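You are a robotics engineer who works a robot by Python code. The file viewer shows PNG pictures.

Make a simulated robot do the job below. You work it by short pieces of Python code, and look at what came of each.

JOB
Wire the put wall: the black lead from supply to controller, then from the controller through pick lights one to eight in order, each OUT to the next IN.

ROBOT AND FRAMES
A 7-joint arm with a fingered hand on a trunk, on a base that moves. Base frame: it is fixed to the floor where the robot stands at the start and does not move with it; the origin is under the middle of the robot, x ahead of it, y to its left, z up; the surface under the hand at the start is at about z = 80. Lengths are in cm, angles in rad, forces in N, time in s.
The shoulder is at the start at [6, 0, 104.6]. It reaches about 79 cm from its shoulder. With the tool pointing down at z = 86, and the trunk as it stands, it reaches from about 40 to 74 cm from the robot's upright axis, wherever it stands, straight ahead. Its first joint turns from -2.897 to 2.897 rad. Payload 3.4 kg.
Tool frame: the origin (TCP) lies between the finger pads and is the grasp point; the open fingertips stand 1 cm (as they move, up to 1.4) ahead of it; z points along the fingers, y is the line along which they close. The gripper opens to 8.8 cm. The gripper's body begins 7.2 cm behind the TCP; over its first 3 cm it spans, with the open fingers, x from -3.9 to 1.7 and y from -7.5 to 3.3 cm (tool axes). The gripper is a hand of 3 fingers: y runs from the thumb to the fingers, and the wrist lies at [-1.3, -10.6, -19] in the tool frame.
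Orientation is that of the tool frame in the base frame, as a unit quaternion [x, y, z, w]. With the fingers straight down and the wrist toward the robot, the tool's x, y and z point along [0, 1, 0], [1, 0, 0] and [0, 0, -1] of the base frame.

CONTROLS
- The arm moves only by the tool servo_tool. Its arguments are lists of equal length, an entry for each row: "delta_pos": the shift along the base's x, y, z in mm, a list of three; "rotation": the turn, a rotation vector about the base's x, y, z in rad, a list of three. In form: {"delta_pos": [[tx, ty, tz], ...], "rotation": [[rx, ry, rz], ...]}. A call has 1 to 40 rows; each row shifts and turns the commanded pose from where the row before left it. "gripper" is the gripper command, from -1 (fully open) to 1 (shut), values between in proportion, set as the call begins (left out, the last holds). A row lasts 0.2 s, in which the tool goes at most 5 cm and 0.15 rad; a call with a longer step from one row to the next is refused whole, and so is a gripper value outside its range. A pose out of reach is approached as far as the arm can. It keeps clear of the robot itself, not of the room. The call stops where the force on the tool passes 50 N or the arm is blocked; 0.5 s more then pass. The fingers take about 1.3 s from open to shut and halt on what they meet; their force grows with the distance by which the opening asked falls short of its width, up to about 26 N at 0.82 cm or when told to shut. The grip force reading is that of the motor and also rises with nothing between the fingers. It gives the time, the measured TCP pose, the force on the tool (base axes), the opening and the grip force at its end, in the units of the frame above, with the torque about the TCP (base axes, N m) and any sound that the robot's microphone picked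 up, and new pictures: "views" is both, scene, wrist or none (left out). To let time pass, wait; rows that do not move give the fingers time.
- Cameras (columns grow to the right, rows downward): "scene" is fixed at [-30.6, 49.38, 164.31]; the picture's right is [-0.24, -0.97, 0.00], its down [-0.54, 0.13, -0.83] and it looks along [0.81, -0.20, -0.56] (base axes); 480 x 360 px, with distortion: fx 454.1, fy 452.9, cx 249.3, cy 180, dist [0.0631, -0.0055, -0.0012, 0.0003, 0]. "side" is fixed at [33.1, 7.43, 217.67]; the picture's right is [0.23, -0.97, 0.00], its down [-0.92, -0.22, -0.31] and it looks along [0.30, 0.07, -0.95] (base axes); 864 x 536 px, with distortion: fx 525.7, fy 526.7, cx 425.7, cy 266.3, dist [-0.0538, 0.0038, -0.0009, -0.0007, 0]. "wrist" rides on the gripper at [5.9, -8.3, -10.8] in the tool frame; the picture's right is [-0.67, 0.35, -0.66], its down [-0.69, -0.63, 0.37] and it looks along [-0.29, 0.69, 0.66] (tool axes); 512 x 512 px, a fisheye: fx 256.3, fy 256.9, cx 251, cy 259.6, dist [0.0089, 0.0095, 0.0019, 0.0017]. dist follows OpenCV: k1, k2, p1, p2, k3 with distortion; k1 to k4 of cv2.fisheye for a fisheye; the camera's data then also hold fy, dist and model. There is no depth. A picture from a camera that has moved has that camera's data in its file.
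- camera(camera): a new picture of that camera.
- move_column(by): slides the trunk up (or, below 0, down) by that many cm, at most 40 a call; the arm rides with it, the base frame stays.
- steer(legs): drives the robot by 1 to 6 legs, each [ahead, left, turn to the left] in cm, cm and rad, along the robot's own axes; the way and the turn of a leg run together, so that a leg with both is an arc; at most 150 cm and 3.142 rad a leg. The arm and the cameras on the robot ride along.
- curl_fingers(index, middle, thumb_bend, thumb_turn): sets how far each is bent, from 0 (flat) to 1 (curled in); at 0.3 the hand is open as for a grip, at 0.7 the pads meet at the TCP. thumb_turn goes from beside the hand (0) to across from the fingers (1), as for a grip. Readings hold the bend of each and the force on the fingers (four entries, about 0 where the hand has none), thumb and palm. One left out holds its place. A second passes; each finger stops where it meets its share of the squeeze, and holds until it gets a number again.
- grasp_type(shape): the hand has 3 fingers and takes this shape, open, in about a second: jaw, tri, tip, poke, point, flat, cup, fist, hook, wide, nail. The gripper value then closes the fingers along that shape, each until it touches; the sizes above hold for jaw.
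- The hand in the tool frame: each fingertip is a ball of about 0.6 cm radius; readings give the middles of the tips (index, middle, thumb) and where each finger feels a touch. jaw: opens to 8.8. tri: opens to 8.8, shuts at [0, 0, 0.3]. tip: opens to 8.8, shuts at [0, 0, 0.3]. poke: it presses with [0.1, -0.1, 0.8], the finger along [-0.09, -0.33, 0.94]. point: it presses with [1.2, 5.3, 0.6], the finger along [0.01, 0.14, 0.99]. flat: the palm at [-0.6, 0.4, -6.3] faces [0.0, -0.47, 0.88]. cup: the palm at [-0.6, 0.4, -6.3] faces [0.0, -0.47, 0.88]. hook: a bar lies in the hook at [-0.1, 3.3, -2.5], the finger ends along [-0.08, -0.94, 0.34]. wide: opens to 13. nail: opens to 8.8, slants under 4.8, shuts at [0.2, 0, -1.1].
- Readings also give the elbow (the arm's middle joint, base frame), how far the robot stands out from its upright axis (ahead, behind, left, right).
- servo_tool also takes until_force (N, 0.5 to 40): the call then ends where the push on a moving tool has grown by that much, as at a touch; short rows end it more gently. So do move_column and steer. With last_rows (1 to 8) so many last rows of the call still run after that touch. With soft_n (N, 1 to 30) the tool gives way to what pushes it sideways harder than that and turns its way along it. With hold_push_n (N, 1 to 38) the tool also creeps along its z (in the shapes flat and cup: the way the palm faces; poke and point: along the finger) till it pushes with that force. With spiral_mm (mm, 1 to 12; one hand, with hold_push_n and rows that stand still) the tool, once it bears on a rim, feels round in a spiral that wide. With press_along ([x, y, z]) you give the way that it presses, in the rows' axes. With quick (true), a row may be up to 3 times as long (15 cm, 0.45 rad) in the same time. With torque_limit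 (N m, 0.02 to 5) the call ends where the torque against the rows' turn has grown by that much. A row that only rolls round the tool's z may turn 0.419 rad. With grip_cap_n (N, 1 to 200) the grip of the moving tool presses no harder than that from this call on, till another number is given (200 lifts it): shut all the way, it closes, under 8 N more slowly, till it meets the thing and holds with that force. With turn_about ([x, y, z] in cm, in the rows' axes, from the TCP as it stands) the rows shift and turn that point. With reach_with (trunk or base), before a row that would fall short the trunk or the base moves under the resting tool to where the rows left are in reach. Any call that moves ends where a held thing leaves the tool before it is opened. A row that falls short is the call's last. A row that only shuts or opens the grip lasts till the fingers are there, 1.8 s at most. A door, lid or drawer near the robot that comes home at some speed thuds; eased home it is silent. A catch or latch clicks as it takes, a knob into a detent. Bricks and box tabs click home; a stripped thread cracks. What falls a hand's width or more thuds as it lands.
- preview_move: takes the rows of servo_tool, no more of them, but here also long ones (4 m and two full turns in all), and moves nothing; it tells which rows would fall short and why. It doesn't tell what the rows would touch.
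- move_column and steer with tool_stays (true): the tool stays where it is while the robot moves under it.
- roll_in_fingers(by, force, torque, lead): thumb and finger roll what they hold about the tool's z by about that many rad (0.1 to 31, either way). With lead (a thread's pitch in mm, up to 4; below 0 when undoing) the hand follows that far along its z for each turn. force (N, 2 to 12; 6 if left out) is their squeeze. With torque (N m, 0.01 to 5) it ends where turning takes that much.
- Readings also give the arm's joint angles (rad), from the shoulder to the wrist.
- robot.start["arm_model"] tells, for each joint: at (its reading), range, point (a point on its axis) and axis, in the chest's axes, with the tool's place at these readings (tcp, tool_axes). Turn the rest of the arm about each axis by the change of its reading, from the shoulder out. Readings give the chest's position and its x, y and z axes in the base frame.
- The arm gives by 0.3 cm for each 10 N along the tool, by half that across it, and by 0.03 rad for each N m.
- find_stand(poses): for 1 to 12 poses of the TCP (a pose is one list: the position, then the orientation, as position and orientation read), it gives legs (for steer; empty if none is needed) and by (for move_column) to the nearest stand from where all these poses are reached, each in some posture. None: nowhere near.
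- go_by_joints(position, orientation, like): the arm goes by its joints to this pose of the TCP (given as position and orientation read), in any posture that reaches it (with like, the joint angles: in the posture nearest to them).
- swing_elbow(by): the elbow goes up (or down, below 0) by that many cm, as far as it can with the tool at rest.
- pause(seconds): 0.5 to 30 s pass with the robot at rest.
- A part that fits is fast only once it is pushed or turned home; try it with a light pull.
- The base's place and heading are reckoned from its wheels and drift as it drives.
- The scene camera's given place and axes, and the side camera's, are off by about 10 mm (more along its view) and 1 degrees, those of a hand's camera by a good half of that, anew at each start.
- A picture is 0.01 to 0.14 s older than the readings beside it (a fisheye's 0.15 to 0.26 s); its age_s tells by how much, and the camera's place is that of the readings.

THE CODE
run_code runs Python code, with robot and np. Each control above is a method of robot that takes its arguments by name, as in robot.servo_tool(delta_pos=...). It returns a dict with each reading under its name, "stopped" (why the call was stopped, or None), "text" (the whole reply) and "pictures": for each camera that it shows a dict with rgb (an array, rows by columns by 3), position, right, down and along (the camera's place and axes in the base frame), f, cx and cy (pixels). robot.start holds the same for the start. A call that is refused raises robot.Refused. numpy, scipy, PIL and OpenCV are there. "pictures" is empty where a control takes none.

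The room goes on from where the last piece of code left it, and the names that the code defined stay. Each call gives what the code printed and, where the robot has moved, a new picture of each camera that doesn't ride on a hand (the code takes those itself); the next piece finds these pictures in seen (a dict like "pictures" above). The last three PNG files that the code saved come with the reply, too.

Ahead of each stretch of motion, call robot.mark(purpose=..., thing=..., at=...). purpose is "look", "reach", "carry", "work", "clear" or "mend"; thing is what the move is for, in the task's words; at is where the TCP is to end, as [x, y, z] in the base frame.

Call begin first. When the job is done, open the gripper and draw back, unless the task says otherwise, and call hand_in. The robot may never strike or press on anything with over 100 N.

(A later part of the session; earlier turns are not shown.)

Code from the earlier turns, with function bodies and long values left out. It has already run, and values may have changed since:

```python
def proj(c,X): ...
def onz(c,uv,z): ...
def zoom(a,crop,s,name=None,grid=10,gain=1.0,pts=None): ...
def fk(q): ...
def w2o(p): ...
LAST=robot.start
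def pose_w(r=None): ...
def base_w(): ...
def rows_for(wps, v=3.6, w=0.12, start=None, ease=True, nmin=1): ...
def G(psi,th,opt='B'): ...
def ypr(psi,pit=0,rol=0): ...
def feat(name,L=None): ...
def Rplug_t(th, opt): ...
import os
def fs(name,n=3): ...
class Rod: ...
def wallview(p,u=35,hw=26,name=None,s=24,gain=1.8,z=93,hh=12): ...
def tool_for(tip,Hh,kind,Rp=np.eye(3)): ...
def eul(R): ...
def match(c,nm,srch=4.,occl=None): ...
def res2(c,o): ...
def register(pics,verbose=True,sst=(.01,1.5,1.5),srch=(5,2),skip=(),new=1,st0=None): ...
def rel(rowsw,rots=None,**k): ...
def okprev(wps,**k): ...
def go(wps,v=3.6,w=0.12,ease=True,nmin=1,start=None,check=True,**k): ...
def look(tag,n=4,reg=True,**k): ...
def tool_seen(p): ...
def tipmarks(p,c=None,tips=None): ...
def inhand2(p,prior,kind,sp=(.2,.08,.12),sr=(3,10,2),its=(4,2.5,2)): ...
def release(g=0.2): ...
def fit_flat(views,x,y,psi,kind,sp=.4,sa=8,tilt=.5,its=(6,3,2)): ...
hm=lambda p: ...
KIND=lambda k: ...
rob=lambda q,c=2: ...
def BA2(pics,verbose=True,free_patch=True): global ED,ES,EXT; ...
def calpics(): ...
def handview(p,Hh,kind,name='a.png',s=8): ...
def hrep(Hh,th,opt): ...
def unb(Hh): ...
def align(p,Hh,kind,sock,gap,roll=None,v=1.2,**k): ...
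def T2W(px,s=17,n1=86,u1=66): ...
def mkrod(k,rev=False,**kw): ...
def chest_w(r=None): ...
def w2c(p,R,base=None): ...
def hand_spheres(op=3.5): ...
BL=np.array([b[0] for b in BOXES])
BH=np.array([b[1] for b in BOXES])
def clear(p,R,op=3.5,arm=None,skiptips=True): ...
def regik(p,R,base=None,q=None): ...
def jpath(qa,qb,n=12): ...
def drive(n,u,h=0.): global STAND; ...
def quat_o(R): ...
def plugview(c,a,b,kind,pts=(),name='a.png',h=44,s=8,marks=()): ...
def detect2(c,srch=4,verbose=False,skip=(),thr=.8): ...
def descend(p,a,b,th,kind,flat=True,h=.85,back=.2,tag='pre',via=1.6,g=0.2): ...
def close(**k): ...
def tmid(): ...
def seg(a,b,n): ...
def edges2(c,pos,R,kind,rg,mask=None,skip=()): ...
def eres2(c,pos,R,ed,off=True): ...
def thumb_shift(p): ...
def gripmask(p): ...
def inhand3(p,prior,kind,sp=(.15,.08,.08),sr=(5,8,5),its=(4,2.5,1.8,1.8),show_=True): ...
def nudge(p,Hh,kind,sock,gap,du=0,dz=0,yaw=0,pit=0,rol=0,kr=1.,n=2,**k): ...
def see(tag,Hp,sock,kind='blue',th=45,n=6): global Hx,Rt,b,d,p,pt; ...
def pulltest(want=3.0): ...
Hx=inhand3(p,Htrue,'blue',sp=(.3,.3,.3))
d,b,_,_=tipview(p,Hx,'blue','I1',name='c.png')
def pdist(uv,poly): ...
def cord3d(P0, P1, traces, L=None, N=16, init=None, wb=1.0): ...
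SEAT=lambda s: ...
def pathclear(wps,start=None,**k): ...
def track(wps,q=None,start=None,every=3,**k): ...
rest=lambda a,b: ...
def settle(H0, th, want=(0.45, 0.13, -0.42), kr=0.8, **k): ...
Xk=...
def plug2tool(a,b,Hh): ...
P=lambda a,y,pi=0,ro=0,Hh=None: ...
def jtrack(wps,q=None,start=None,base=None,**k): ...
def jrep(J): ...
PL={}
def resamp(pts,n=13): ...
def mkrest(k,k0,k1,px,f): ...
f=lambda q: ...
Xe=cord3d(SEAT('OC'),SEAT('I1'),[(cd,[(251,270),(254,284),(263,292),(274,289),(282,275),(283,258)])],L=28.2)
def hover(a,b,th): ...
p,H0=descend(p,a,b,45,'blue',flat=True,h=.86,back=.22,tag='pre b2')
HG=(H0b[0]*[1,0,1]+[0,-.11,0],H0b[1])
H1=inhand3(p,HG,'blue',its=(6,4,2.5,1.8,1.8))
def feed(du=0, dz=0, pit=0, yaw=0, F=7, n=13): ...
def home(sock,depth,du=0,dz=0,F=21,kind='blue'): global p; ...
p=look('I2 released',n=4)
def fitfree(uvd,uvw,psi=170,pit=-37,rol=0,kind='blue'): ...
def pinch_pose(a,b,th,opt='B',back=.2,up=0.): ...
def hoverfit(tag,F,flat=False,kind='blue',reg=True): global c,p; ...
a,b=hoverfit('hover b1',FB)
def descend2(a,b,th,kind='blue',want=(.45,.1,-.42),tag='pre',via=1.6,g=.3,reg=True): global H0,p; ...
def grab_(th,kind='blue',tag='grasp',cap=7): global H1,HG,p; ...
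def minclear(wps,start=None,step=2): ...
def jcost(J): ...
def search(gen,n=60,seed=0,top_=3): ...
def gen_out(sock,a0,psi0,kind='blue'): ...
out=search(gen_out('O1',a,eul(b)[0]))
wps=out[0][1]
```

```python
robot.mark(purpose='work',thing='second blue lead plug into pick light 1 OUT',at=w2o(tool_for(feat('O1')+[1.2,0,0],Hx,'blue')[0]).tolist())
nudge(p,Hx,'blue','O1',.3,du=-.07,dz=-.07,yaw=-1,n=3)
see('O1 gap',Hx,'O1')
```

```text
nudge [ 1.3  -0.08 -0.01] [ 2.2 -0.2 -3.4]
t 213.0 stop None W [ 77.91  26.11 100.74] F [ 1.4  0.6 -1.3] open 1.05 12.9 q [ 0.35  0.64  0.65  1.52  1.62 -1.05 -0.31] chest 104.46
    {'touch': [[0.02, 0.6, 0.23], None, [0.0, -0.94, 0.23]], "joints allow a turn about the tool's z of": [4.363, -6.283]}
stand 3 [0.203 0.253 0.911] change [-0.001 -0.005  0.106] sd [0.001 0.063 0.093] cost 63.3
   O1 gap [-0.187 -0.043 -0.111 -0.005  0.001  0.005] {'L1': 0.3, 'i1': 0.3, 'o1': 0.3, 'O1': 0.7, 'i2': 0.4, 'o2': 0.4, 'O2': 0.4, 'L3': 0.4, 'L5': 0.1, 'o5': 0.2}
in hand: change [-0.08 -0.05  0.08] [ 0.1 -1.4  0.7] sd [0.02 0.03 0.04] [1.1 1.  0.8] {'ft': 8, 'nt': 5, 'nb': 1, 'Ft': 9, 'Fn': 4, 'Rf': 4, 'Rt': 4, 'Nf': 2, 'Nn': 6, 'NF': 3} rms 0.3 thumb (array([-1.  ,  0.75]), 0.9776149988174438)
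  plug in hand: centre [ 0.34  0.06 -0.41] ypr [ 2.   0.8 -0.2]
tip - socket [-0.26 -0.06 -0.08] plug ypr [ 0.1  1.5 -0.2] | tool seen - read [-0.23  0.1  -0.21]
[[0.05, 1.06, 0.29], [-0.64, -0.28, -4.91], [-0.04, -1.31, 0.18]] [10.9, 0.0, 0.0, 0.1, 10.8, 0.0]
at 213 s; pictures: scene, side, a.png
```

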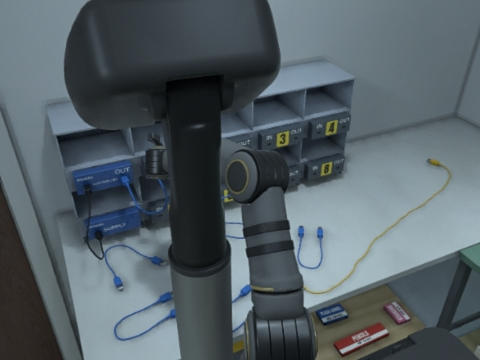

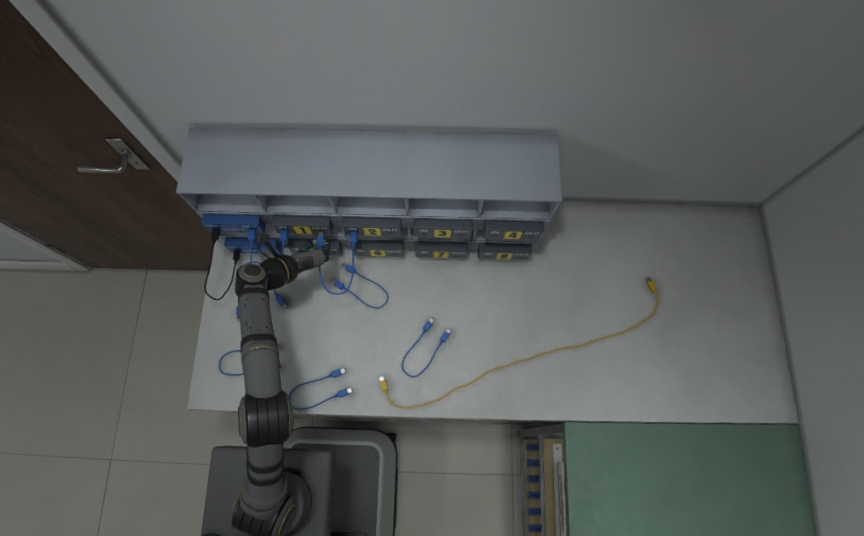

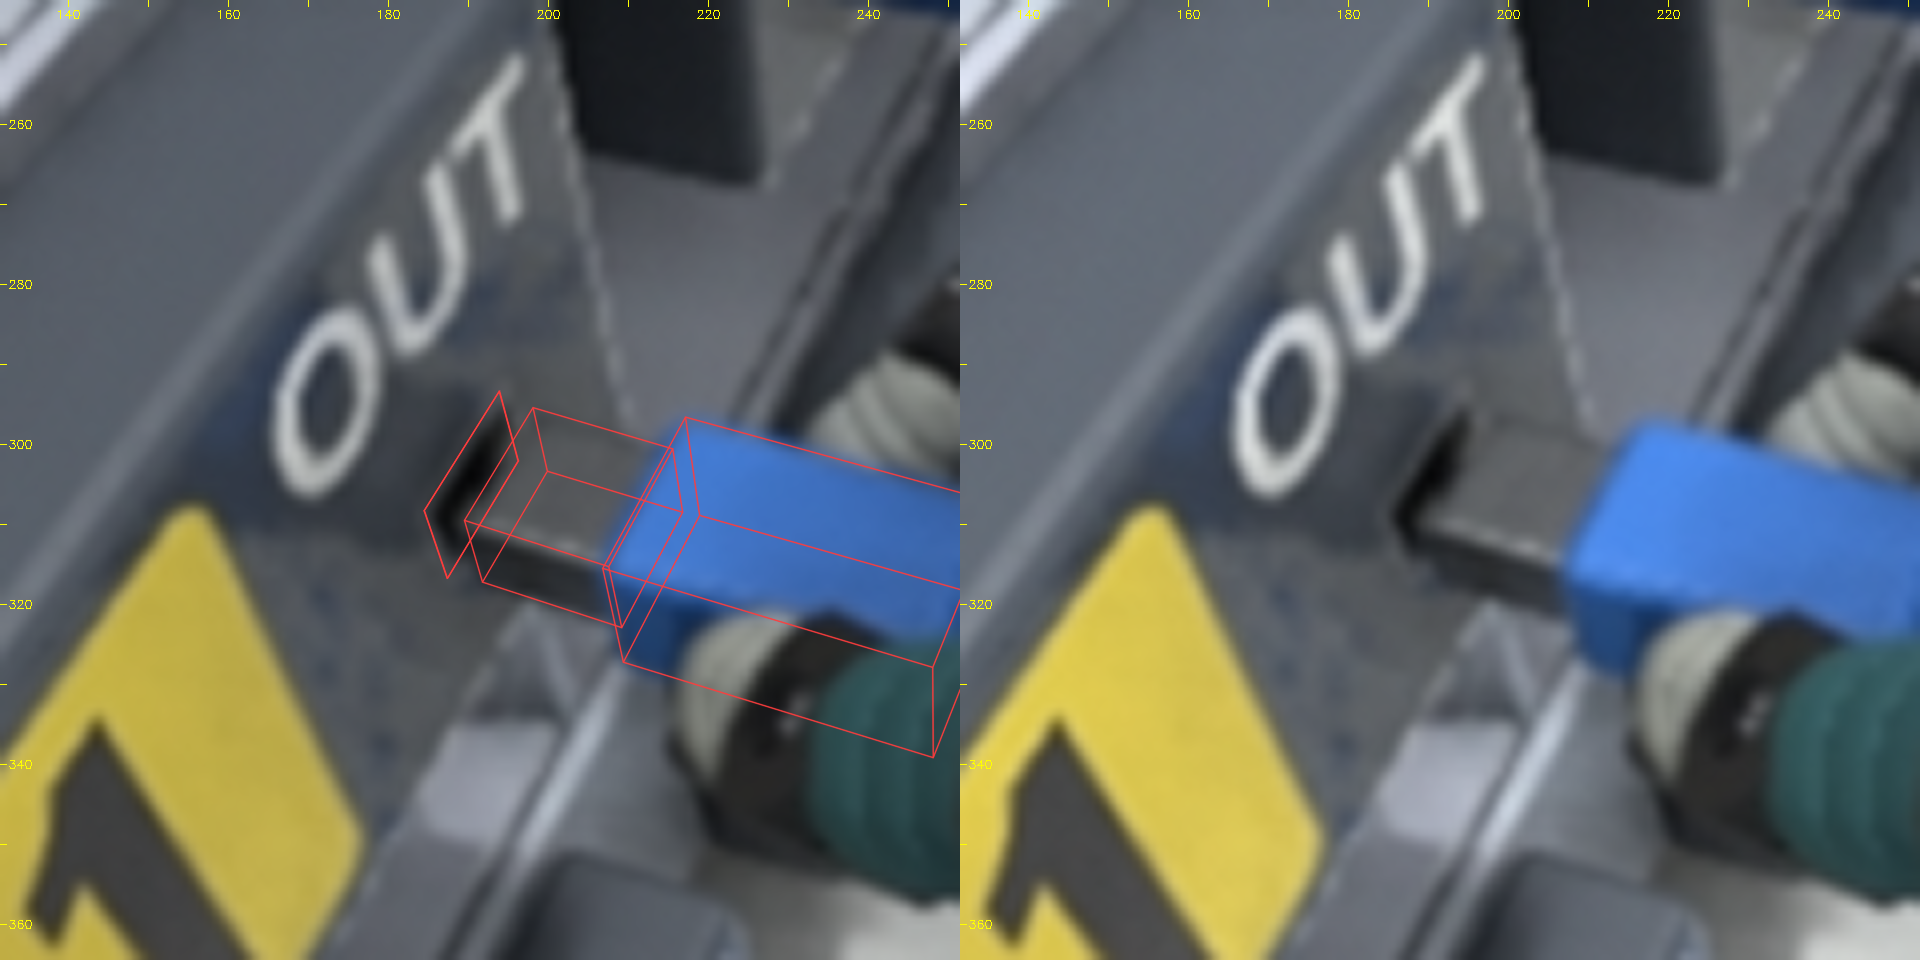

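```python
def insert(sock,du=0,dz=0,pit=0,yaw=0,kind='blue',th=45):
    feed(du,dz,pit,yaw); see(sock+' fed',Hx,sock,kind,th); os.replace('a.png','b.png')
    if d[0]>.35 and abs(eul(b)[0])<7 and abs(eul(b)[1])<7: return home(sock,d[0]-.04,du=float(np.clip(.025*eul(b)[0],-.1,.1)),kind=kind)
    print('NOT ENTERED'); return False
import os
insert('O1')
```

```text
t 215.9 stop stopped in row 12: the force on the tool changed by as much as was asked; the commanded pose now lies on the row's line, as far along as the tool got W [ 78.69  26.19 100.73] F [-3.4 -0.5 -0.4] open 1.03 12.9 q [ 0.34  0.67  0.64  1.46  1.62 -1.06 -0.34] chest 104.36
    {'touch': [[0.12, 0.68, 0.26], None, [0.01, -0.95, 0.13]], "joints allow a turn about the tool's z of": [4.363, -6.283], 'stopped in row 12': "the force on the tool changed by as much as was asked; the commanded pose now lies on the row's line, as far along as the tool got"}
stand 3 [0.204 0.283 0.86 ] change [ 0.001  0.029 -0.052] sd [0.001 0.065 0.093] cost 62.0
   O1 fed [ 0.124 -0.057  0.04  -0.    -0.    -0.002] {'L1': 0.3, 'i1': 0.3, 'o1': 0.2, 'i2': 0.2, 'o2': 0.2, 'O2': 0.8, 'L3': 0.1, 'L5': 0.2, 'o5': 0.3}
in hand: change [-0.17 -0.06  0.07] [-1.5  1.5  3. ] sd [0.02 0.03 0.05] [1.3 1.  0.9] {'ft': 7, 'nt': 4, 'nb': 0, 'Ft': 9, 'Fn': 4, 'Rf': 4, 'Rt': 3, 'Nf': 4, 'Nn': 2, 'NF': 4} rms 0.24 thumb (array([0.25, 0.5 ]), 0.9788327217102051)
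  plug in hand: centre [ 0.24  0.04 -0.43] ypr [ 4.9 -0.8 -1.8]
tip - socket [ 0.71 -0.01 -0.  ] plug ypr [ 2.6  0.  -1.6] | tool seen - read [-0.   -0.02 -0.04]
[[-0.02, 0.93, 0.4], [-0.64, -0.28, -4.91], [-0.04, -1.31, 0.18]] [11.5, 0.1, 0.0, 0.1, 11.7, 0.0]
t 218.9 stop None W [ 79.53  26.23 100.9 ] F [-19.6   1.2   0.3] open 0.84 26.2 q [ 0.31  0.72  0.64  1.38  1.63 -1.08 -0.37] chest 104.53
    {'touch': [[0.08, 0.84, 0.34], None, [-0.38, -0.87, 0.06]], "joints allow a turn about the tool's z of": [1.222, -4.014], 'heard': 'snap'}
t 219.9 stop None W [ 79.28  26.04 100.65] F [ 2.4 -0.8  1.2] open 0.81 26.0 q [ 0.32  0.69  0.64  1.43  1.62 -1.06 -0.35] chest 104.45
    {'mean force': [0.8, 0.23, 1.48], 'touch': [[0.16, 0.79, 0.27], None, [-0.26, -0.77, 0.19]], "joints allow a turn about the tool's z of": [4.363, -6.283]}
PULL 1.19 [0.8 0.1 1.5] None
t 221.0 stop None W [ 79.25  26.03 100.62] F [ 4.2 -0.6  2.2] open 0.81 26.1 q [ 0.32  0.69  0.64  1.43  1.62 -1.06 -0.34] chest 104.45
    {'mean force': [4.52, 0.32, 1.85], 'touch': [[0.12, 0.79, 0.26], None, [-0.24, -0.78, 0.19]], "joints allow a turn about the tool's z of": [4.363, -6.283]}
PULL 0.14 [ 4.5 -0.6  1.8] None
stand 3 [0.204 0.328 0.842] change [ 0.     0.046 -0.017] sd [0.001 0.066 0.092] cost 60.7
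   O1 home [ 0.04  -0.001 -0.037 -0.     0.    -0.002] {'L1': 0.7, 'i1': 0.4, 'o1': 0.5, 'i2': 0.3, 'o2': 0.6, 'O2': 0.7, 'L5': 0.3, 'o5': 0.4}
at 221 s; pictures: scene, side, b.png, a.png
```

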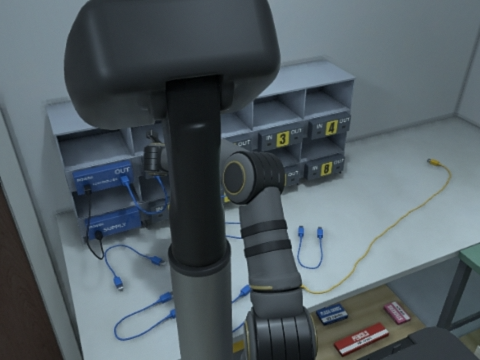

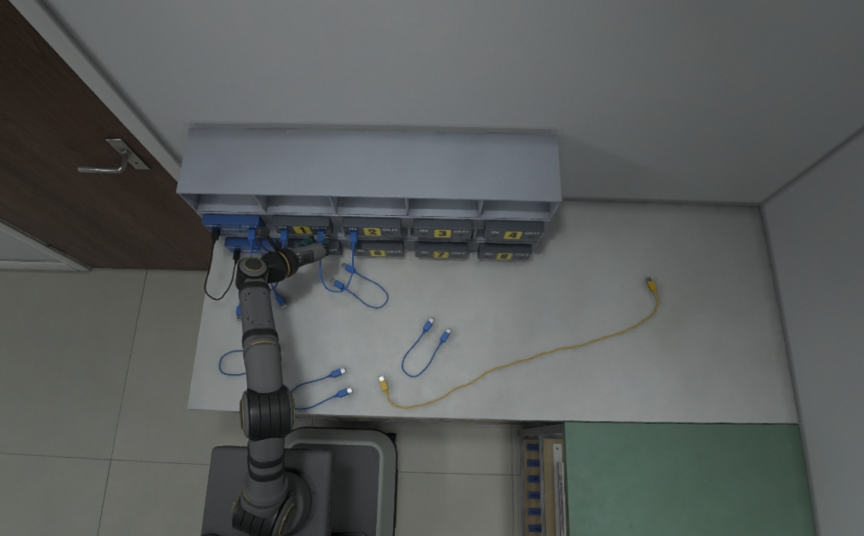

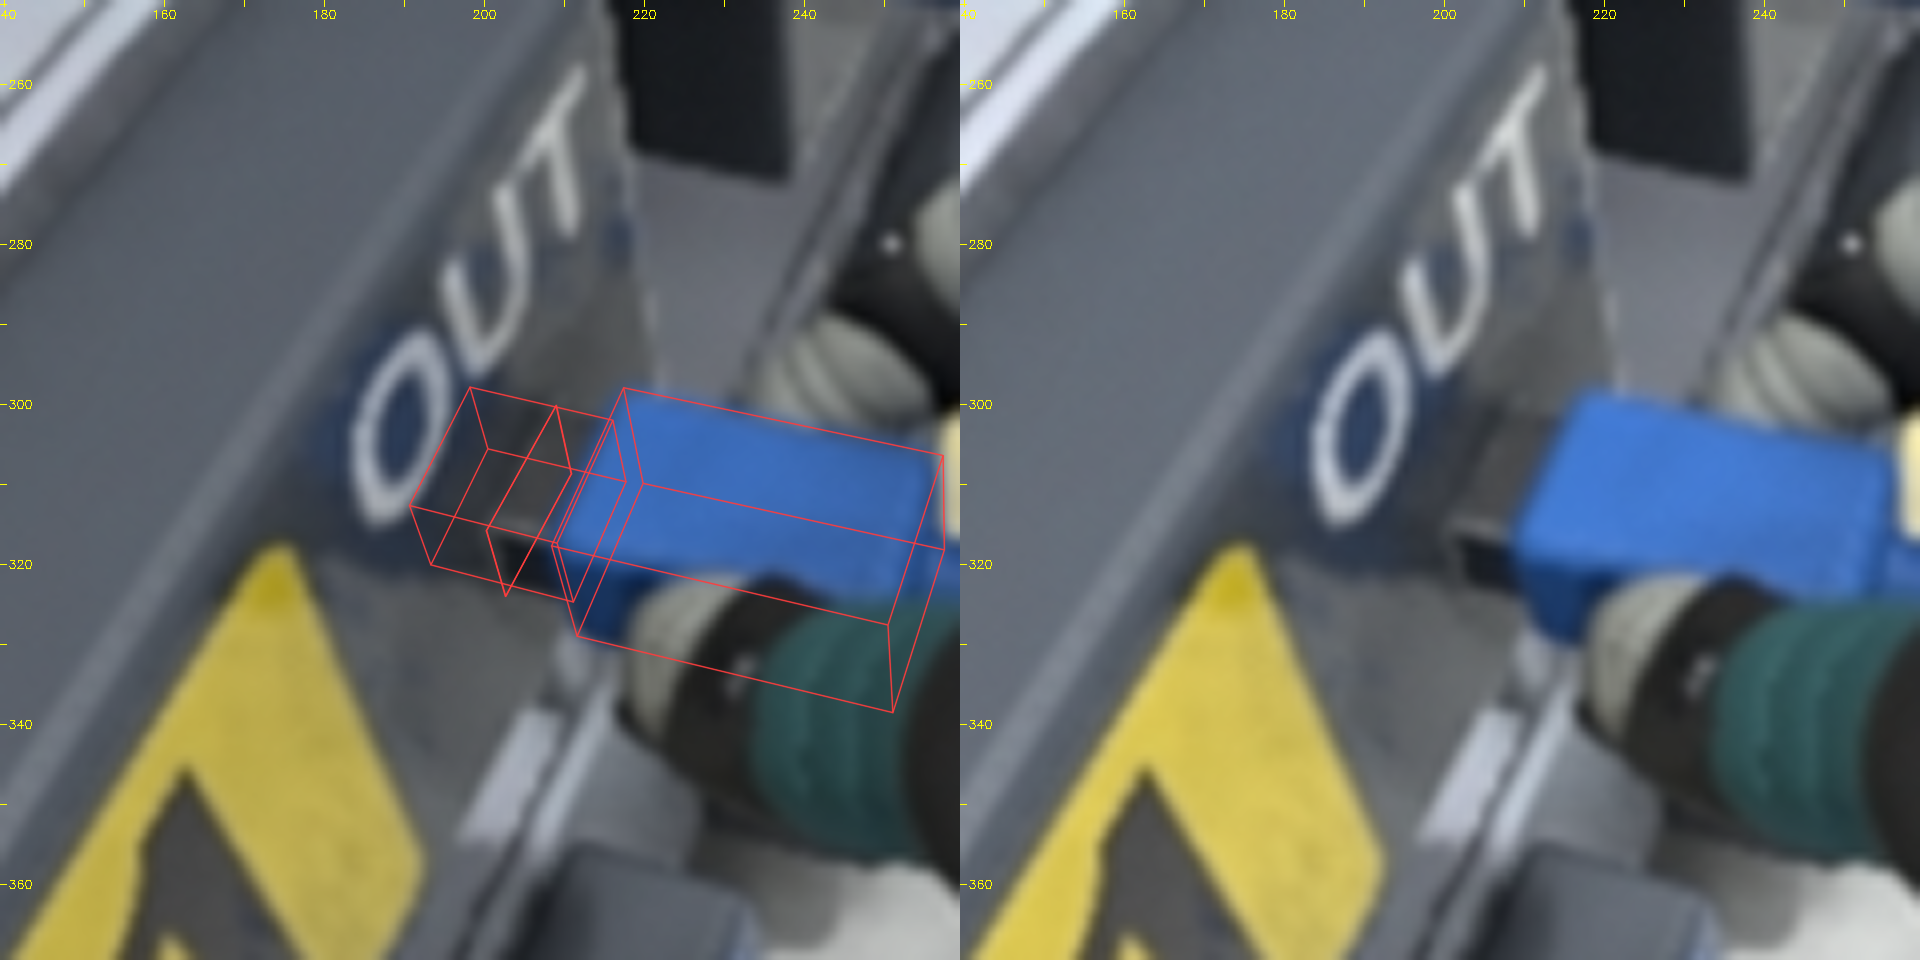

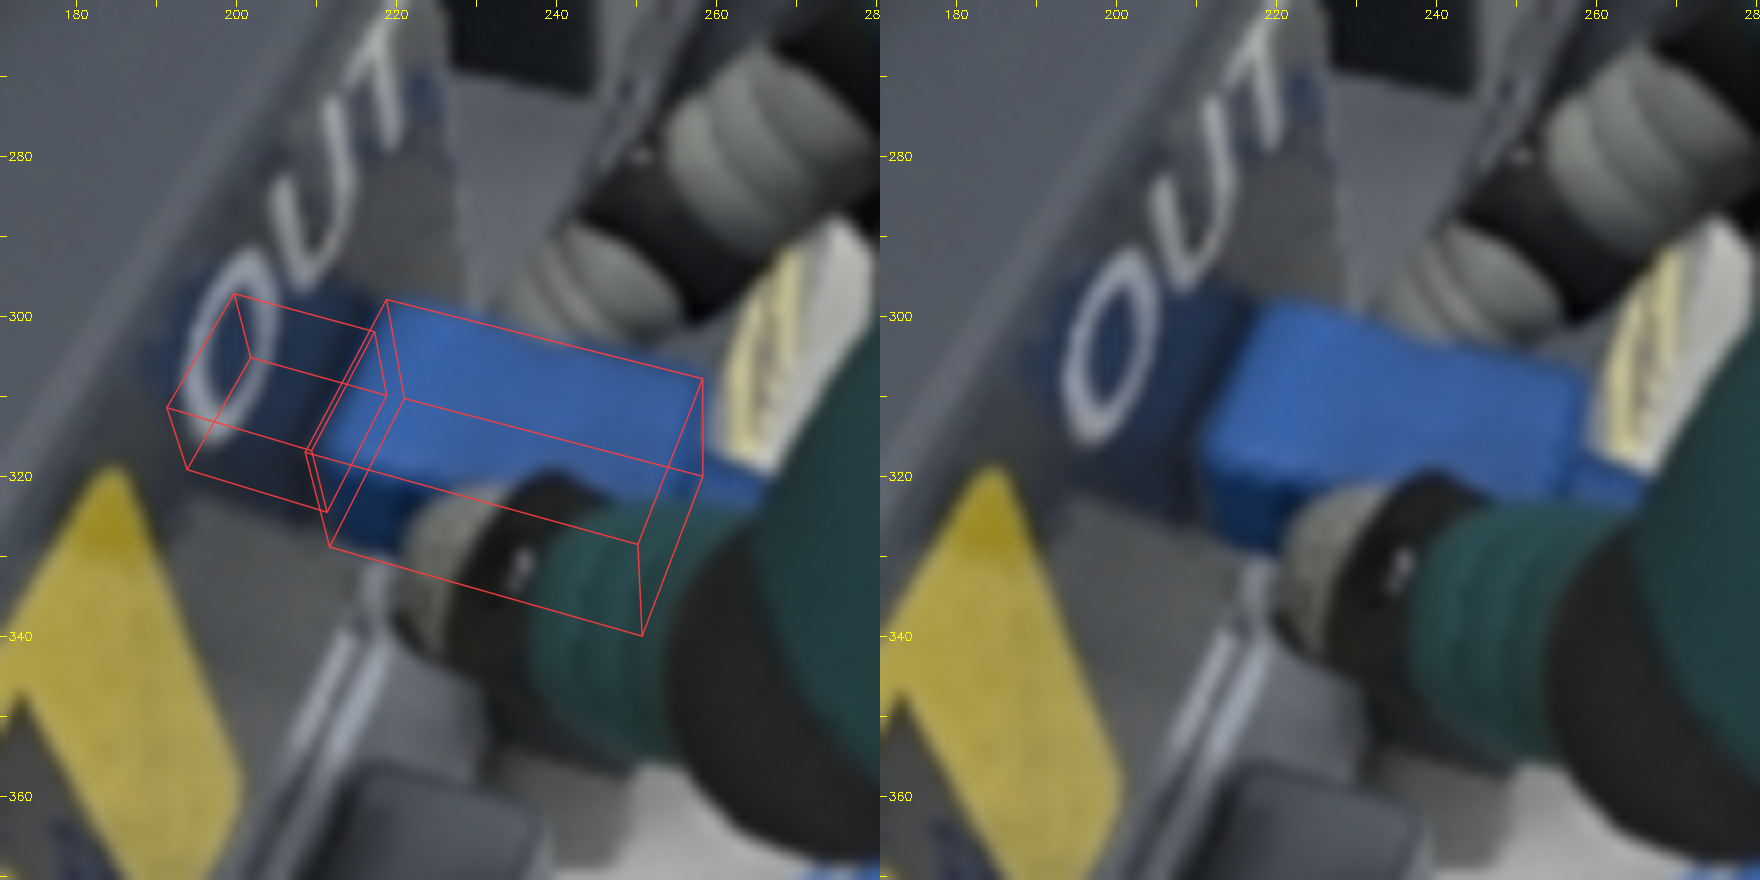

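```python
robot.mark(purpose='clear',thing='second blue lead plug in pick light 1 OUT',at=w2o(pose_w()[0]).tolist())
release(0.2)
cd=fs('side',6)
zoom(cd['flt'],(290,220,400,320),9,'a.png',gain=1.6)
Xb=Xe+[0,-17,0]; SOFT={'k':Xk,'e':Xe,'b':Xb}
print(proj(cd,Xb[::8]).round(0))
print(BL,BH)
for th in (40,45,50,55,60,65):
    for op in (3.1,2.4):
        a,b=PL['a1']; Rn=Rplug_t(th,'B'); gR=b@Rn.T; gp=a-b@np.array([.45,.1,-.42]); print(th,op,clear(gp,gR,op))
for s in ('I5','O5','I6'):
  for th in (45,50,55,60,65,70):
    Rn=Rplug_t(th,'B'); tp,tR=tool_for(feat(s)+[1.2,0,0],(Rn@np.array([.4,.1,-.42]),Rn),'blue'); print(s,th,clear(tp,tR,1.6))
```

```text
t 223.3 stop None W [ 79.15  26.06 100.8 ] F [ 0.6  0.2 -0.5] open 3.56 0.0 q [ 0.33  0.69  0.64  1.43  1.62 -1.06 -0.35] chest 104.45
    {'mean force': [1.0, 0.61, 0.56], "joints allow a turn about the tool's z of": [4.363, -6.283]}
[[320. 241.]
 [319. 255.]
 [321. 270.]
 [324. 284.]
 [336. 293.]
 [348. 285.]
 [353. 271.]
 [353. 256.]
 [353. 242.]]
[[ 80.73   40.82   98.366]
 [ 80.73   40.82   83.366]
 [ 80.73   23.82   98.366]
 [ 80.73    6.82   98.366]
 [ 80.73  -10.18   98.366]
 [ 80.73  -27.18   98.366]
 [ 80.73   23.82   83.366]
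 [ 80.73    6.82   83.366]
 [ 80.73  -10.18   83.366]
 [ 80.73  -27.18   83.366]
 [ 83.6   -29.3    70.   ]
 [ 38.8   -97.     70.   ]] [[ 84.     54.82  103.916]
 [ 84.     54.82   88.916]
 [ 84.     37.82  103.916]
 [ 84.     20.82  103.916]
 [ 84.      3.82  103.916]
 [ 84.    -13.18  103.916]
 [ 84.     37.82   88.916]
 [ 84.     20.82   88.916]
 [ 84.      3.82   88.916]
 [ 84.    -13.18   88.916]
 [100.     56.3   114.2  ]
 [100.     61.3    80.03 ]]
40 3.1 {'hard': (-0.4, 3, '6'), 'b': (2.0, 22)}
40 2.4 {'hard': (-0.2, 3, '6'), 'b': (2.0, 22)}
45 3.1 {'hard': (-0.3, 3, '6'), 'b': (2.0, 22)}
45 2.4 {'hard': (-0.1, 3, '6'), 'b': (2.0, 22)}
50 3.1 {'hard': (-0.2, 3, '6')}
50 2.4 {'hard': (0.0, 3, '6')}
55 3.1 {'hard': (-0.0, 3, '6')}
55 2.4 {'hard': (0.1, 3, '6')}
60 3.1 {'hard': (0.1, 3, '6')}
60 2.4 {'hard': (0.3, 3, '6')}
65 3.1 {'hard': (0.3, 3, '6')}
65 2.4 {'hard': (0.5, 3, '6')}
I5 45 {'hard': (0.7, 0, '5'), 'e': (-0.8, 20)}
I5 50 {'hard': (0.7, 0, '5'), 'e': (-0.2, 22)}
I5 55 {'hard': (0.7, 0, '5'), 'e': (0.1, 22)}
I5 60 {'hard': (0.7, 0, '5'), 'e': (0.5, 22)}
I5 65 {'hard': (0.7, 0, '5'), 'e': (1.0, 22)}
I5 70 {'hard': (0.7, 0, '5'), 'e': (1.5, 22)}
O5 45 {'hard': (0.7, 0, '5'), 'e': (-2.5, 21)}
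O5 50 {'hard': (0.7, 0, '5'), 'e': (-1.5, 21)}
O5 55 {'hard': (0.7, 0, '5'), 'e': (-0.6, 22)}
O5 60 {'hard': (0.7, 0, '5'), 'e': (-0.3, 22)}
O5 65 {'hard': (0.7, 0, '5'), 'e': (0.0, 22)}
O5 70 {'hard': (0.7, 0, '5'), 'e': (0.4, 22)}
I6 45 {'hard': (0.7, 0, '6'), 'b': (-0.8, 20)}
I6 50 {'hard': (0.7, 0, '6'), 'b': (-0.2, 22)}
I6 55 {'hard': (0.7, 0, '6'), 'b': (0.1, 22)}
I6 60 {'hard': (0.7, 0, '6'), 'b': (0.5, 22)}
I6 65 {'hard': (0.7, 0, '6'), 'b': (1.0, 22)}
I6 70 {'hard': (0.7, 0, '6'), 'b': (1.5, 22)}
at 223 s; pictures: scene, side, a.png
```

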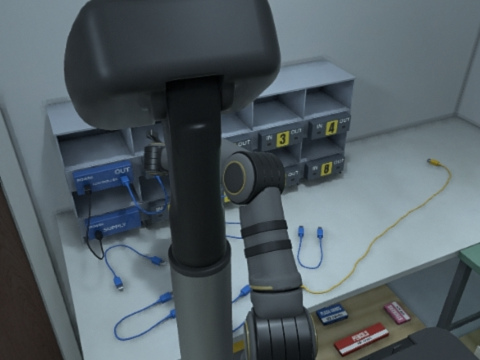

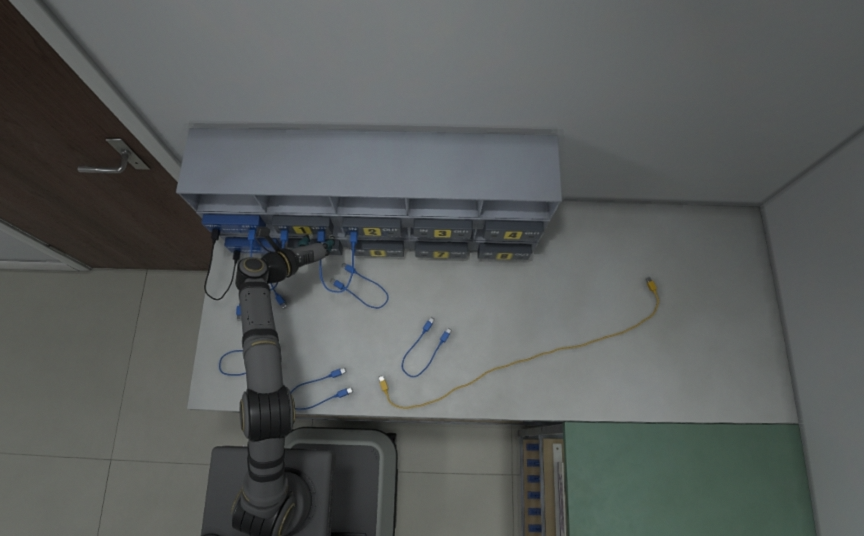

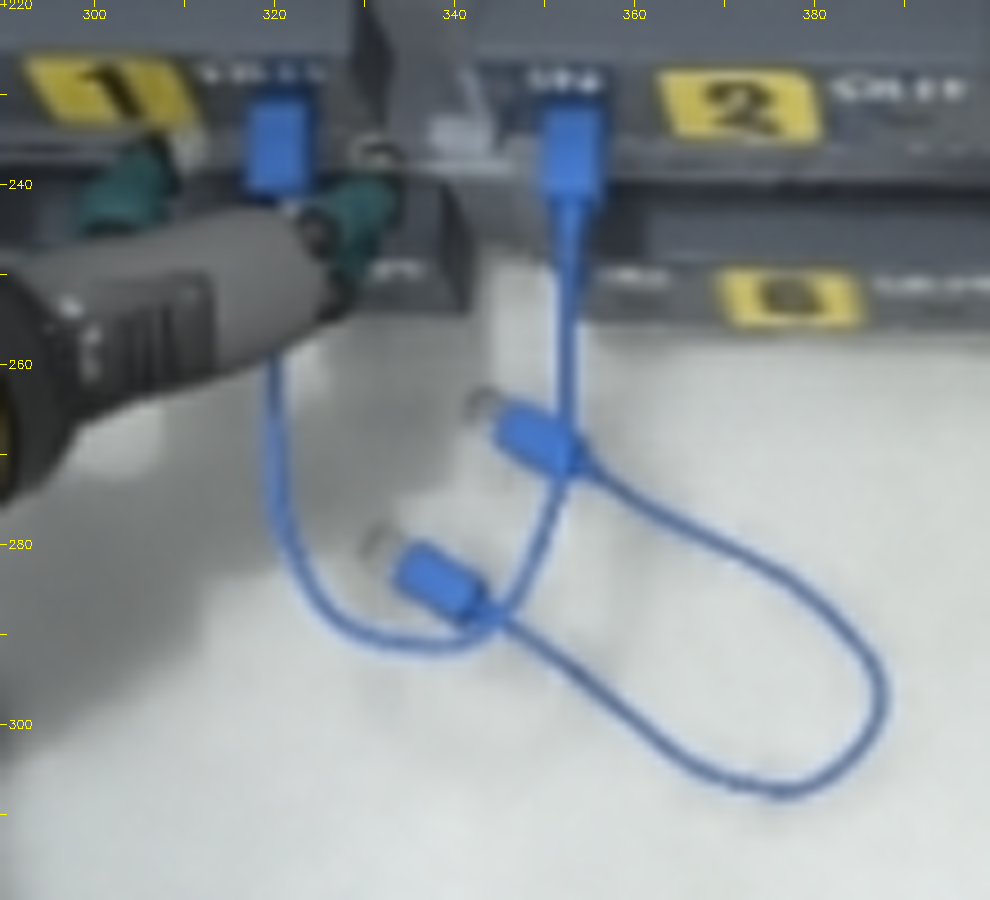

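```python
for k,(x,y,ps) in dict(g1=(49.4,23.2,-68),g2=(44.5,21.2,-68),y1=(46.8,11,20),y2=(75,-60.8,25)).items():
    a,b,eds,x_,sd,rms=fit_flat([(cd,None)],x,y,ps,'yellow' if k[0]=='y' else 'blue',its=(3,2,1.5)); PL[k]=(a,b); print(k,a.round(2),eul(b).round(1),round(rms,2))
PL['f1']=(np.array([55.5,41.6,80.68]),ypr(np.radians(-83))); PL['f2']=(np.array([50.2,40.8,80.68]),ypr(np.radians(-83)))
def gpose(F,th): Rn=Rplug_t(th,'B'); return F[0]-F[1]@np.array([.45,.1,-.42]),F[1]@Rn.T
FREE=lambda s:(np.array([59.3,feat(s)[1],81.8]),ypr(*np.radians([170,-40,0])))
poses={'c2':gpose(PL['c2'],45),'I3':gpose(SEAT('I3'),45),'fr3':gpose(FREE('I3'),45),'O2':gpose(SEAT('O2'),45),'a1':gpose(PL['a1'],55),'I4':gpose(SEAT('I4'),55),'fr4':gpose(FREE('I4'),45),'O3':gpose(SEAT('O3'),45),
 'y1':gpose(PL['y1'],60),'I5':gpose(SEAT('I5'),60),'O4':gpose(SEAT('O4'),50),'O5':gpose(SEAT('O5'),60),'I8':gpose(SEAT('I8'),60),'f2':gpose(PL['f2'],60),'g2':gpose(PL['g2'],60),'d2':gpose((np.array([65.2,51,80.68]),ypr(np.radians(184))),-30)}
print(chest_w()[0],base_w(),fk(np.array([0,1.57,0,0.04,0,0,0]))[2].round(1))
sh=fk(np.zeros(7))[2][1]; print(sh)
print('     ',' '.join('%5s'%k for k in poses))
for u0 in (0,8,12,16,20,24,28,31):
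    print('%5d'%u0,' '.join('%5.1f'%np.linalg.norm(P_+R_@[-1.3,-10.6,-19]-(np.array([chest_w()[0][0],u0,104.5])+sh)) for P_,R_ in poses.values()))
```

```text
g1 [49.15 23.36 80.68] [-68.5  -0.   -0.2] 0.44
g2 [44.19 21.26 80.68] [-65.6  -0.   -0.2] 0.44
y1 [46.41 10.91 80.68] [24.8  0.   0. ] 0.37
y2 [ 74.94 -61.57  80.69] [22.1 -0.   0. ] 0.37
[ 12.631  31.908 104.45 ] (np.float64(12.618060684278344), np.float64(31.40015224223251), np.float64(-0.0023973379026897557)) [[  6.    0.  -15.3]
 [  6.1  -0.    0. ]
 [ 13.9  -0.    0. ]
 [ 32.1  -0.   -3.4]
 [ 42.2  -0.   -0.4]
 [ 63.3  -0.   -1.2]
 [ 70.3  -0.   -1.5]]
[ 6.053 -0.006  0.03 ]
         c2    I3   fr3    O2    a1    I4   fr4    O3    y1    I5    O4    O5    I8    f2    g2    d2
    0  37.8  48.2  43.0  50.8  45.5  44.7  49.6  46.8  21.3  63.8  47.7  57.7  44.7  73.2  52.3  56.4
    8  36.0  46.9  45.4  48.2  44.0  46.3  54.3  47.0  17.5  58.4  50.6  53.0  46.4  66.8  46.2  51.1
   12  35.8  46.8  47.1  47.4  43.8  47.6  56.9  47.6  16.8  55.8  52.5  50.9  47.6  63.8  43.3  48.7
   16  36.0  46.9  49.1  46.9  44.0  49.2  59.7  48.6  17.0  53.5  54.6  49.1  49.2  60.9  40.7  46.5
   20  36.6  47.5  51.3  46.8  44.5  51.0  62.6  49.8  18.1  51.4  56.9  47.5  51.1  58.1  38.3  44.6
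   24  37.7  48.3  53.7  46.9  45.3  53.1  65.7  51.3  20.0  49.5  59.4  46.3  53.2  55.4  36.2  42.9
   28  39.1  49.5  56.3  47.5  46.5  55.4  68.8  53.1  22.5  47.9  62.0  45.3  55.5  52.9  34.5  41.6
   31  40.4  50.5  58.3  48.1  47.6  57.3  71.2  54.6  24.6  46.8  64.1  44.8  57.3  51.2  33.4  40.8
at 223 s; pictures: none, as the robot has not moved
```

```python
p0,R0=pose_w()
w=[(p0+[-2.6,0,2.8],None),([69,24,105.5],G(-10,45))]
pathclear(w)
robot.mark(purpose='clear',thing='second blue lead',at=w2o(np.array([69,24,105.5])).tolist())
go(w,v=3)
gp,gR,hov=hover(*PL['c2'],45)
robot.mark(purpose='reach',thing='third blue lead, right plug',at=w2o(gp).tolist())
drive(12.4,5.0,0.)
p=look('stand4'); print(base_w())
wallview(p,u=-5,hw=26,name='a.png',s=20);
```

```text
6 rows, worst {'hard': ((2.6, 11, '1'), 2)}
t 225.1 stop None W [ 68.89  24.16 105.27] F [-0.4 -0.3 -0.2] open 3.6 0.0 q [ 0.47  0.29  0.69  1.82  1.84 -1.1  -0.28] chest 104.45
    {"joints allow a turn about the tool's z of": [4.363, -6.283]}
   err [-0.11  0.16 -0.23] [ 0.04 -0.04 -0.33]
leg [ -0.19 -26.4    0.  ]
t 227.2 stop None W [ 68.58  -2.33 105.28] F [ 0.2 -0.2  0.3] open 3.6 0.1 q [ 0.47  0.29  0.69  1.82  1.84 -1.1  -0.28] chest 104.44
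stand 4 [0.204 0.14  0.792] change [-0.    -0.188 -0.05 ] sd [0.003 0.102 0.209] cost 11.3
   stand4 [0.001 0.    0.011 0.    0.001 0.   ] {'L3': 0.0, 'i3': 0.3, 'o3': 0.2, 'I3': 0.4, 'O3': 0.5, 'L4': 0.1, 'i4': 0.2, 'o4': 0.2, 'I4': 0.4, 'O4': 0.1, 'o6': 0.2, 'O6': 0.3, 'L7': 0.1, 'i7': 0.3, 'o7': 0.2, 'I7': 0.2, 'O7': 0.4, 'L8': 0.2, 'i8': 0.3, 'o8': 0.5, 'I8': 0.3}
(np.float64(12.356368506381203), np.float64(5.529920488190658), np.float64(0.004051002909576801))
at 227 s; pictures: scene, side, a.png
```

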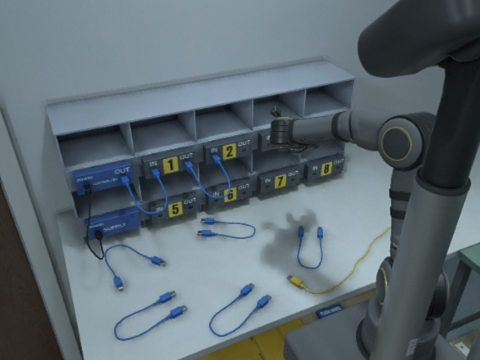

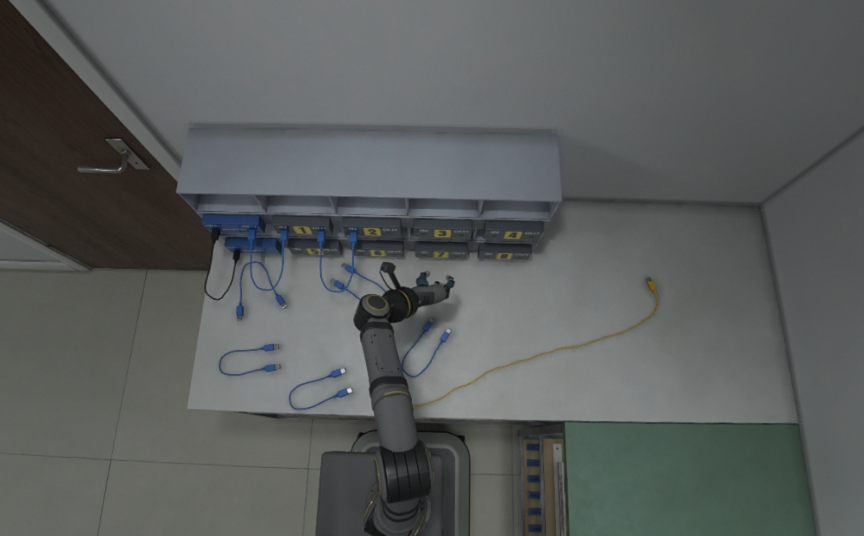

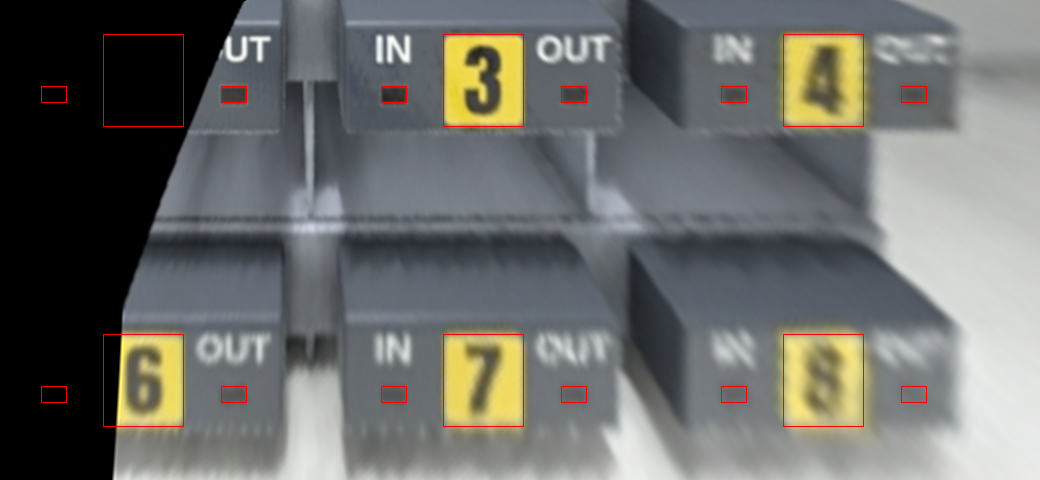

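```python
w=[([63,-2.5,96],G(-24,45)),(hov,gR)]
pathclear(w); jrep(jtrack(w))
go(w,gripper=0.1,v=3.3)
a,b=hoverfit('hover c2',PL['c2'],flat=True)
```

```text
9 rows, worst {'hard': ((6.0, 11, 't'), 9)}
n 9 len 1.07 vmax 0.12 lim 0.51 err 0.0 q [ 0.24  0.69  0.58  2.05  1.72 -1.38  0.54] elbow z min 18.0
t 229.6 stop None W [58.54 -0.86 85.85] F [-0.1 -0.1  1.1] open 3.88 0.1 q [ 0.21  0.69  0.55  2.05  1.73 -1.36  0.55] chest 104.44
    {"joints allow a turn about the tool's z of": [3.665, -1.92]}
   err [-0.11  0.03 -0.14] [-0.14  0.02 -0.05]
stand 4 [0.203 0.05  0.912] change [-0.001 -0.089  0.12 ] sd [0.002 0.076 0.175] cost 16.0
   hover c2 [ 0.048 -0.059  0.044 -0.    -0.     0.001] {'O4': 0.1, 'L8': 0.0, 'i8': 0.2, 'o8': 0.3, 'I8': 0.3, 'O8': 0.3}
[59.58 -4.68 80.66] [-31.6   0.   -0. ] [ 0.02  0.02 -0.02 -0.01 -0.01  1.03] [0.03 0.03 0.05 0.49 0.49 0.98] 0.21 43
at 230 s; pictures: scene, side, a.png
```

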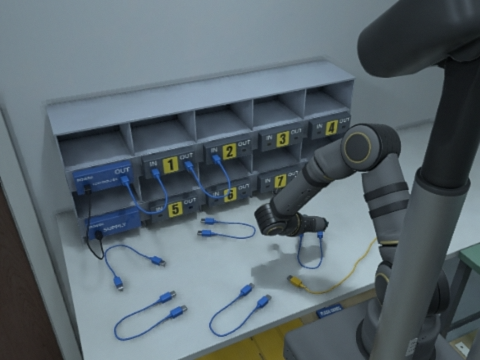

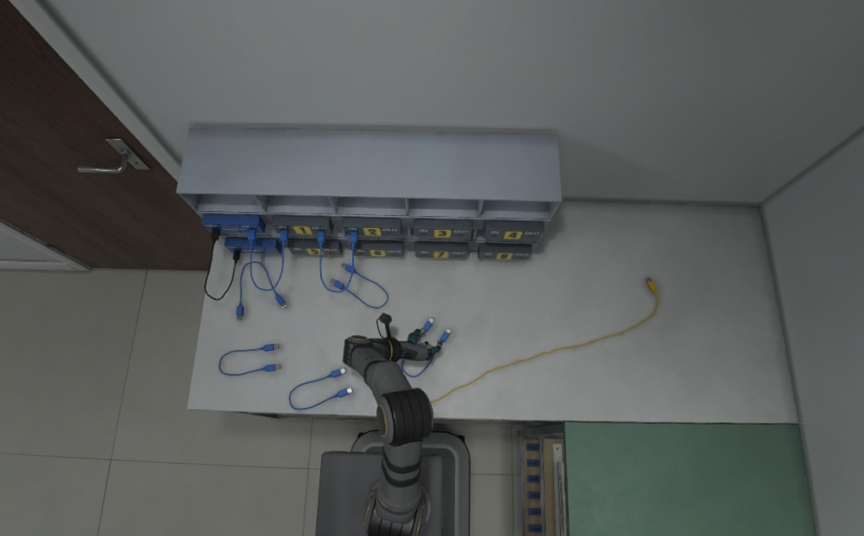

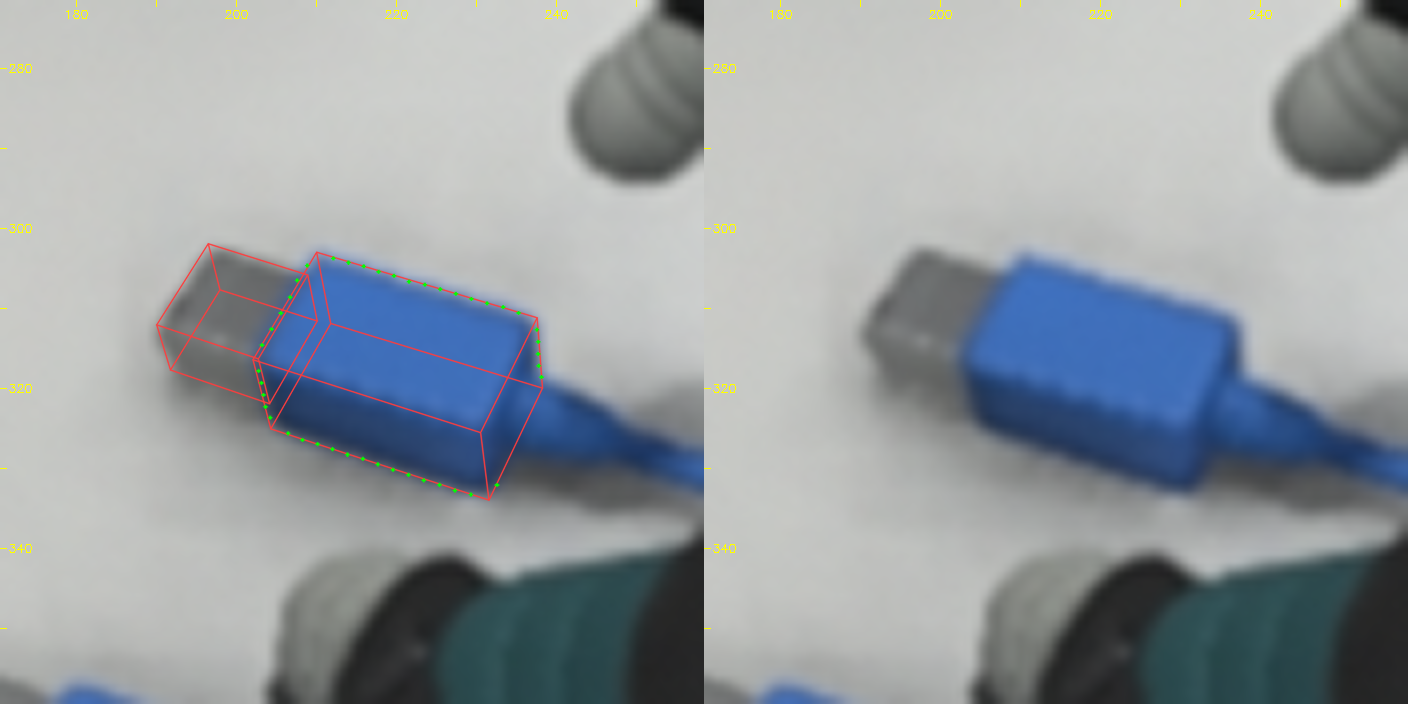

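```python
def inok(th):
    Rn=Rplug_t(th,'B'); cc=Rn.T@H0[0]; e=eul(Rn.T@H0[1])
    return .2<cc[0]<.7 and -.15<cc[1]<.35 and -.56<cc[2]<-.33 and np.abs(e).max()<4.5 and max(LAST['finger forces'])<.5
descend2(a,b,45,want=(.45,.08,-.43),tag='pre c2')
if inok(45): grab_(45,tag='grasp c2')
PL['c2']=(a,b)
fd=lambda q:onz(cd,np.array([q],float),80.25)[0][:2]
mkrest('c','c2','c1',[(437,353),(429,366),(420,374),(411,376),(404,371),(403,362),(408,351),(416,341)],fd)
for way in ([([60,-3.5,88],-28),([61,-1,98],-18),([63,3,106],-5),([68,3,105.5],0),([74,1.7,101.3],0),([79.4,1.3,100.3],0)],
            [([60,-3.5,88],-28),([63,-1,96],-15),([68,0.5,100.5],-3),([74,1.3,100.5],0),([79.4,1.3,100.3],0)]):
    rd=mkrod('c',mu=.4); rd.path([(rd.c0,rd.psi0)]+way); print()
```

```text
clear {'hard': (1.1, 11, 't')}
t 231.3 stop None W [59.26 -4.6  81.16] F [ 0.2 -0.   0.3] open 2.87 0.0 q [ 0.26  0.82  0.48  2.02  1.57 -1.29  0.62] chest 104.43
    {"joints allow a turn about the tool's z of": [4.538, -6.283]}
   err [ 0.1  -0.08  0.07] [-0.02  0.   -0.14]
stand 4 [0.203 0.055 0.909] change [ 0.     0.005 -0.002] sd [0.002 0.068 0.17 ] cost 18.5
   pre c2 [-0.006 -0.012  0.063 -0.002 -0.002 -0.001] {'o8': 0.3, 'O8': 0.2}
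in hand: change [ 0.06 -0.04 -0.07] [ 0.7 -1.4  1.8] sd [0.02 0.03 0.05] [0.7 0.8 0.6] {'ft': 8, 'nt': 14, 'nb': 3, 'Ft': 9, 'Fn': 5, 'Rf': 4, 'Rt': 6, 'Nf': 6, 'Nn': 6, 'NF': 6} rms 0.19 thumb (array([-6., 10.]), 0.9583859443664551)
  plug in hand: centre [ 0.45  0.05 -0.44] ypr [2.  1.2 0.8]
[[-0.02, 2.15, 0.36], [-0.7, -0.29, -3.94], [0.04, -2.23, 0.33]] [0.1, 0.0, 0.0, 0.0, 0.0, 0.0]
t 232.9 stop None W [59.25 -4.58 81.14] F [ 0.2 -0.4  0. ] open 1.07 7.1 q [ 0.26  0.82  0.48  2.02  1.57 -1.29  0.62] chest 104.43
    {'mean force': [-0.04, 0.09, -0.06], 'touch': [[-0.01, 0.8, 0.4], None, [0.02, -0.81, 0.23]], "joints allow a turn about the tool's z of": [4.538, -6.283]}
tips [[-0.02, 1.15, 0.44], [-0.7, -0.29, -4.46], [-0.01, -1.26, 0.19]] forces [6.7, 0.0, 0.0, 0.2, 6.7, 0.0]
in hand: change [ 0.   -0.06  0.12] [-0.9  0.7  0.7] sd [0.02 0.03 0.04] [1.  0.9 0.8] {'ft': 7, 'nt': 6, 'nb': 1, 'Ft': 9, 'Fn': 5, 'Rf': 4, 'Rt': 3, 'Nf': 6, 'Nn': 5, 'NF': 6} rms 0.18 thumb (array([-1.25, -0.25]), 0.9881635904312134)
  plug in hand: centre [ 0.46  0.05 -0.32] ypr [ 2.7  0.5 -0.1]
len 27.9
  held [60.  -3.5 88. ] -28 free [62.4  0.  80.8] ypr [-34.  -1.  -7.] N 0.88
  held [61. -1. 98.] -18 free [63.1  0.7 81.4] ypr [-15. -21. -87.] N 0.64
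  held [ 63.   3. 106.] -5 free [59.5  3.3 82.6] ypr [   2.  -69. -113.] N 0.29
  held [ 68.    3.  105.5] 0 free [60.1  3.3 82.6] ypr [ 32. -82. -89.] N 0.4
  held [ 74.    1.7 101.3] 0 free [60.7  3.  82.6] ypr [103. -83.   6.] N 0.74
  held [ 79.4   1.3 100.3] 0 free [62.1  2.  82.2] ypr [146. -49.  -0.] N 0.74

  held [60.  -3.5 88. ] -28 free [62.4  0.  80.8] ypr [-34.  -1.  -7.] N 0.88
  held [63. -1. 96.] -15 free [63.   0.7 81.3] ypr [-17. -17. -82.] N 0.74
  held [ 68.    0.5 100.5] -3 free [63.9  0.5 82.2] ypr [-18. -47. -89.] N 0.68
  held [ 74.    1.3 100.5] 0 free [64.9  0.5 82.6] ypr [ -33.  -68. -101.] N 0.78
  held [ 79.4   1.3 100.3] 0 free [65.9  0.3 82.6] ypr [-98. -86. 175.] N 0.83
at 233 s; pictures: scene, side, a.png, b.png
```

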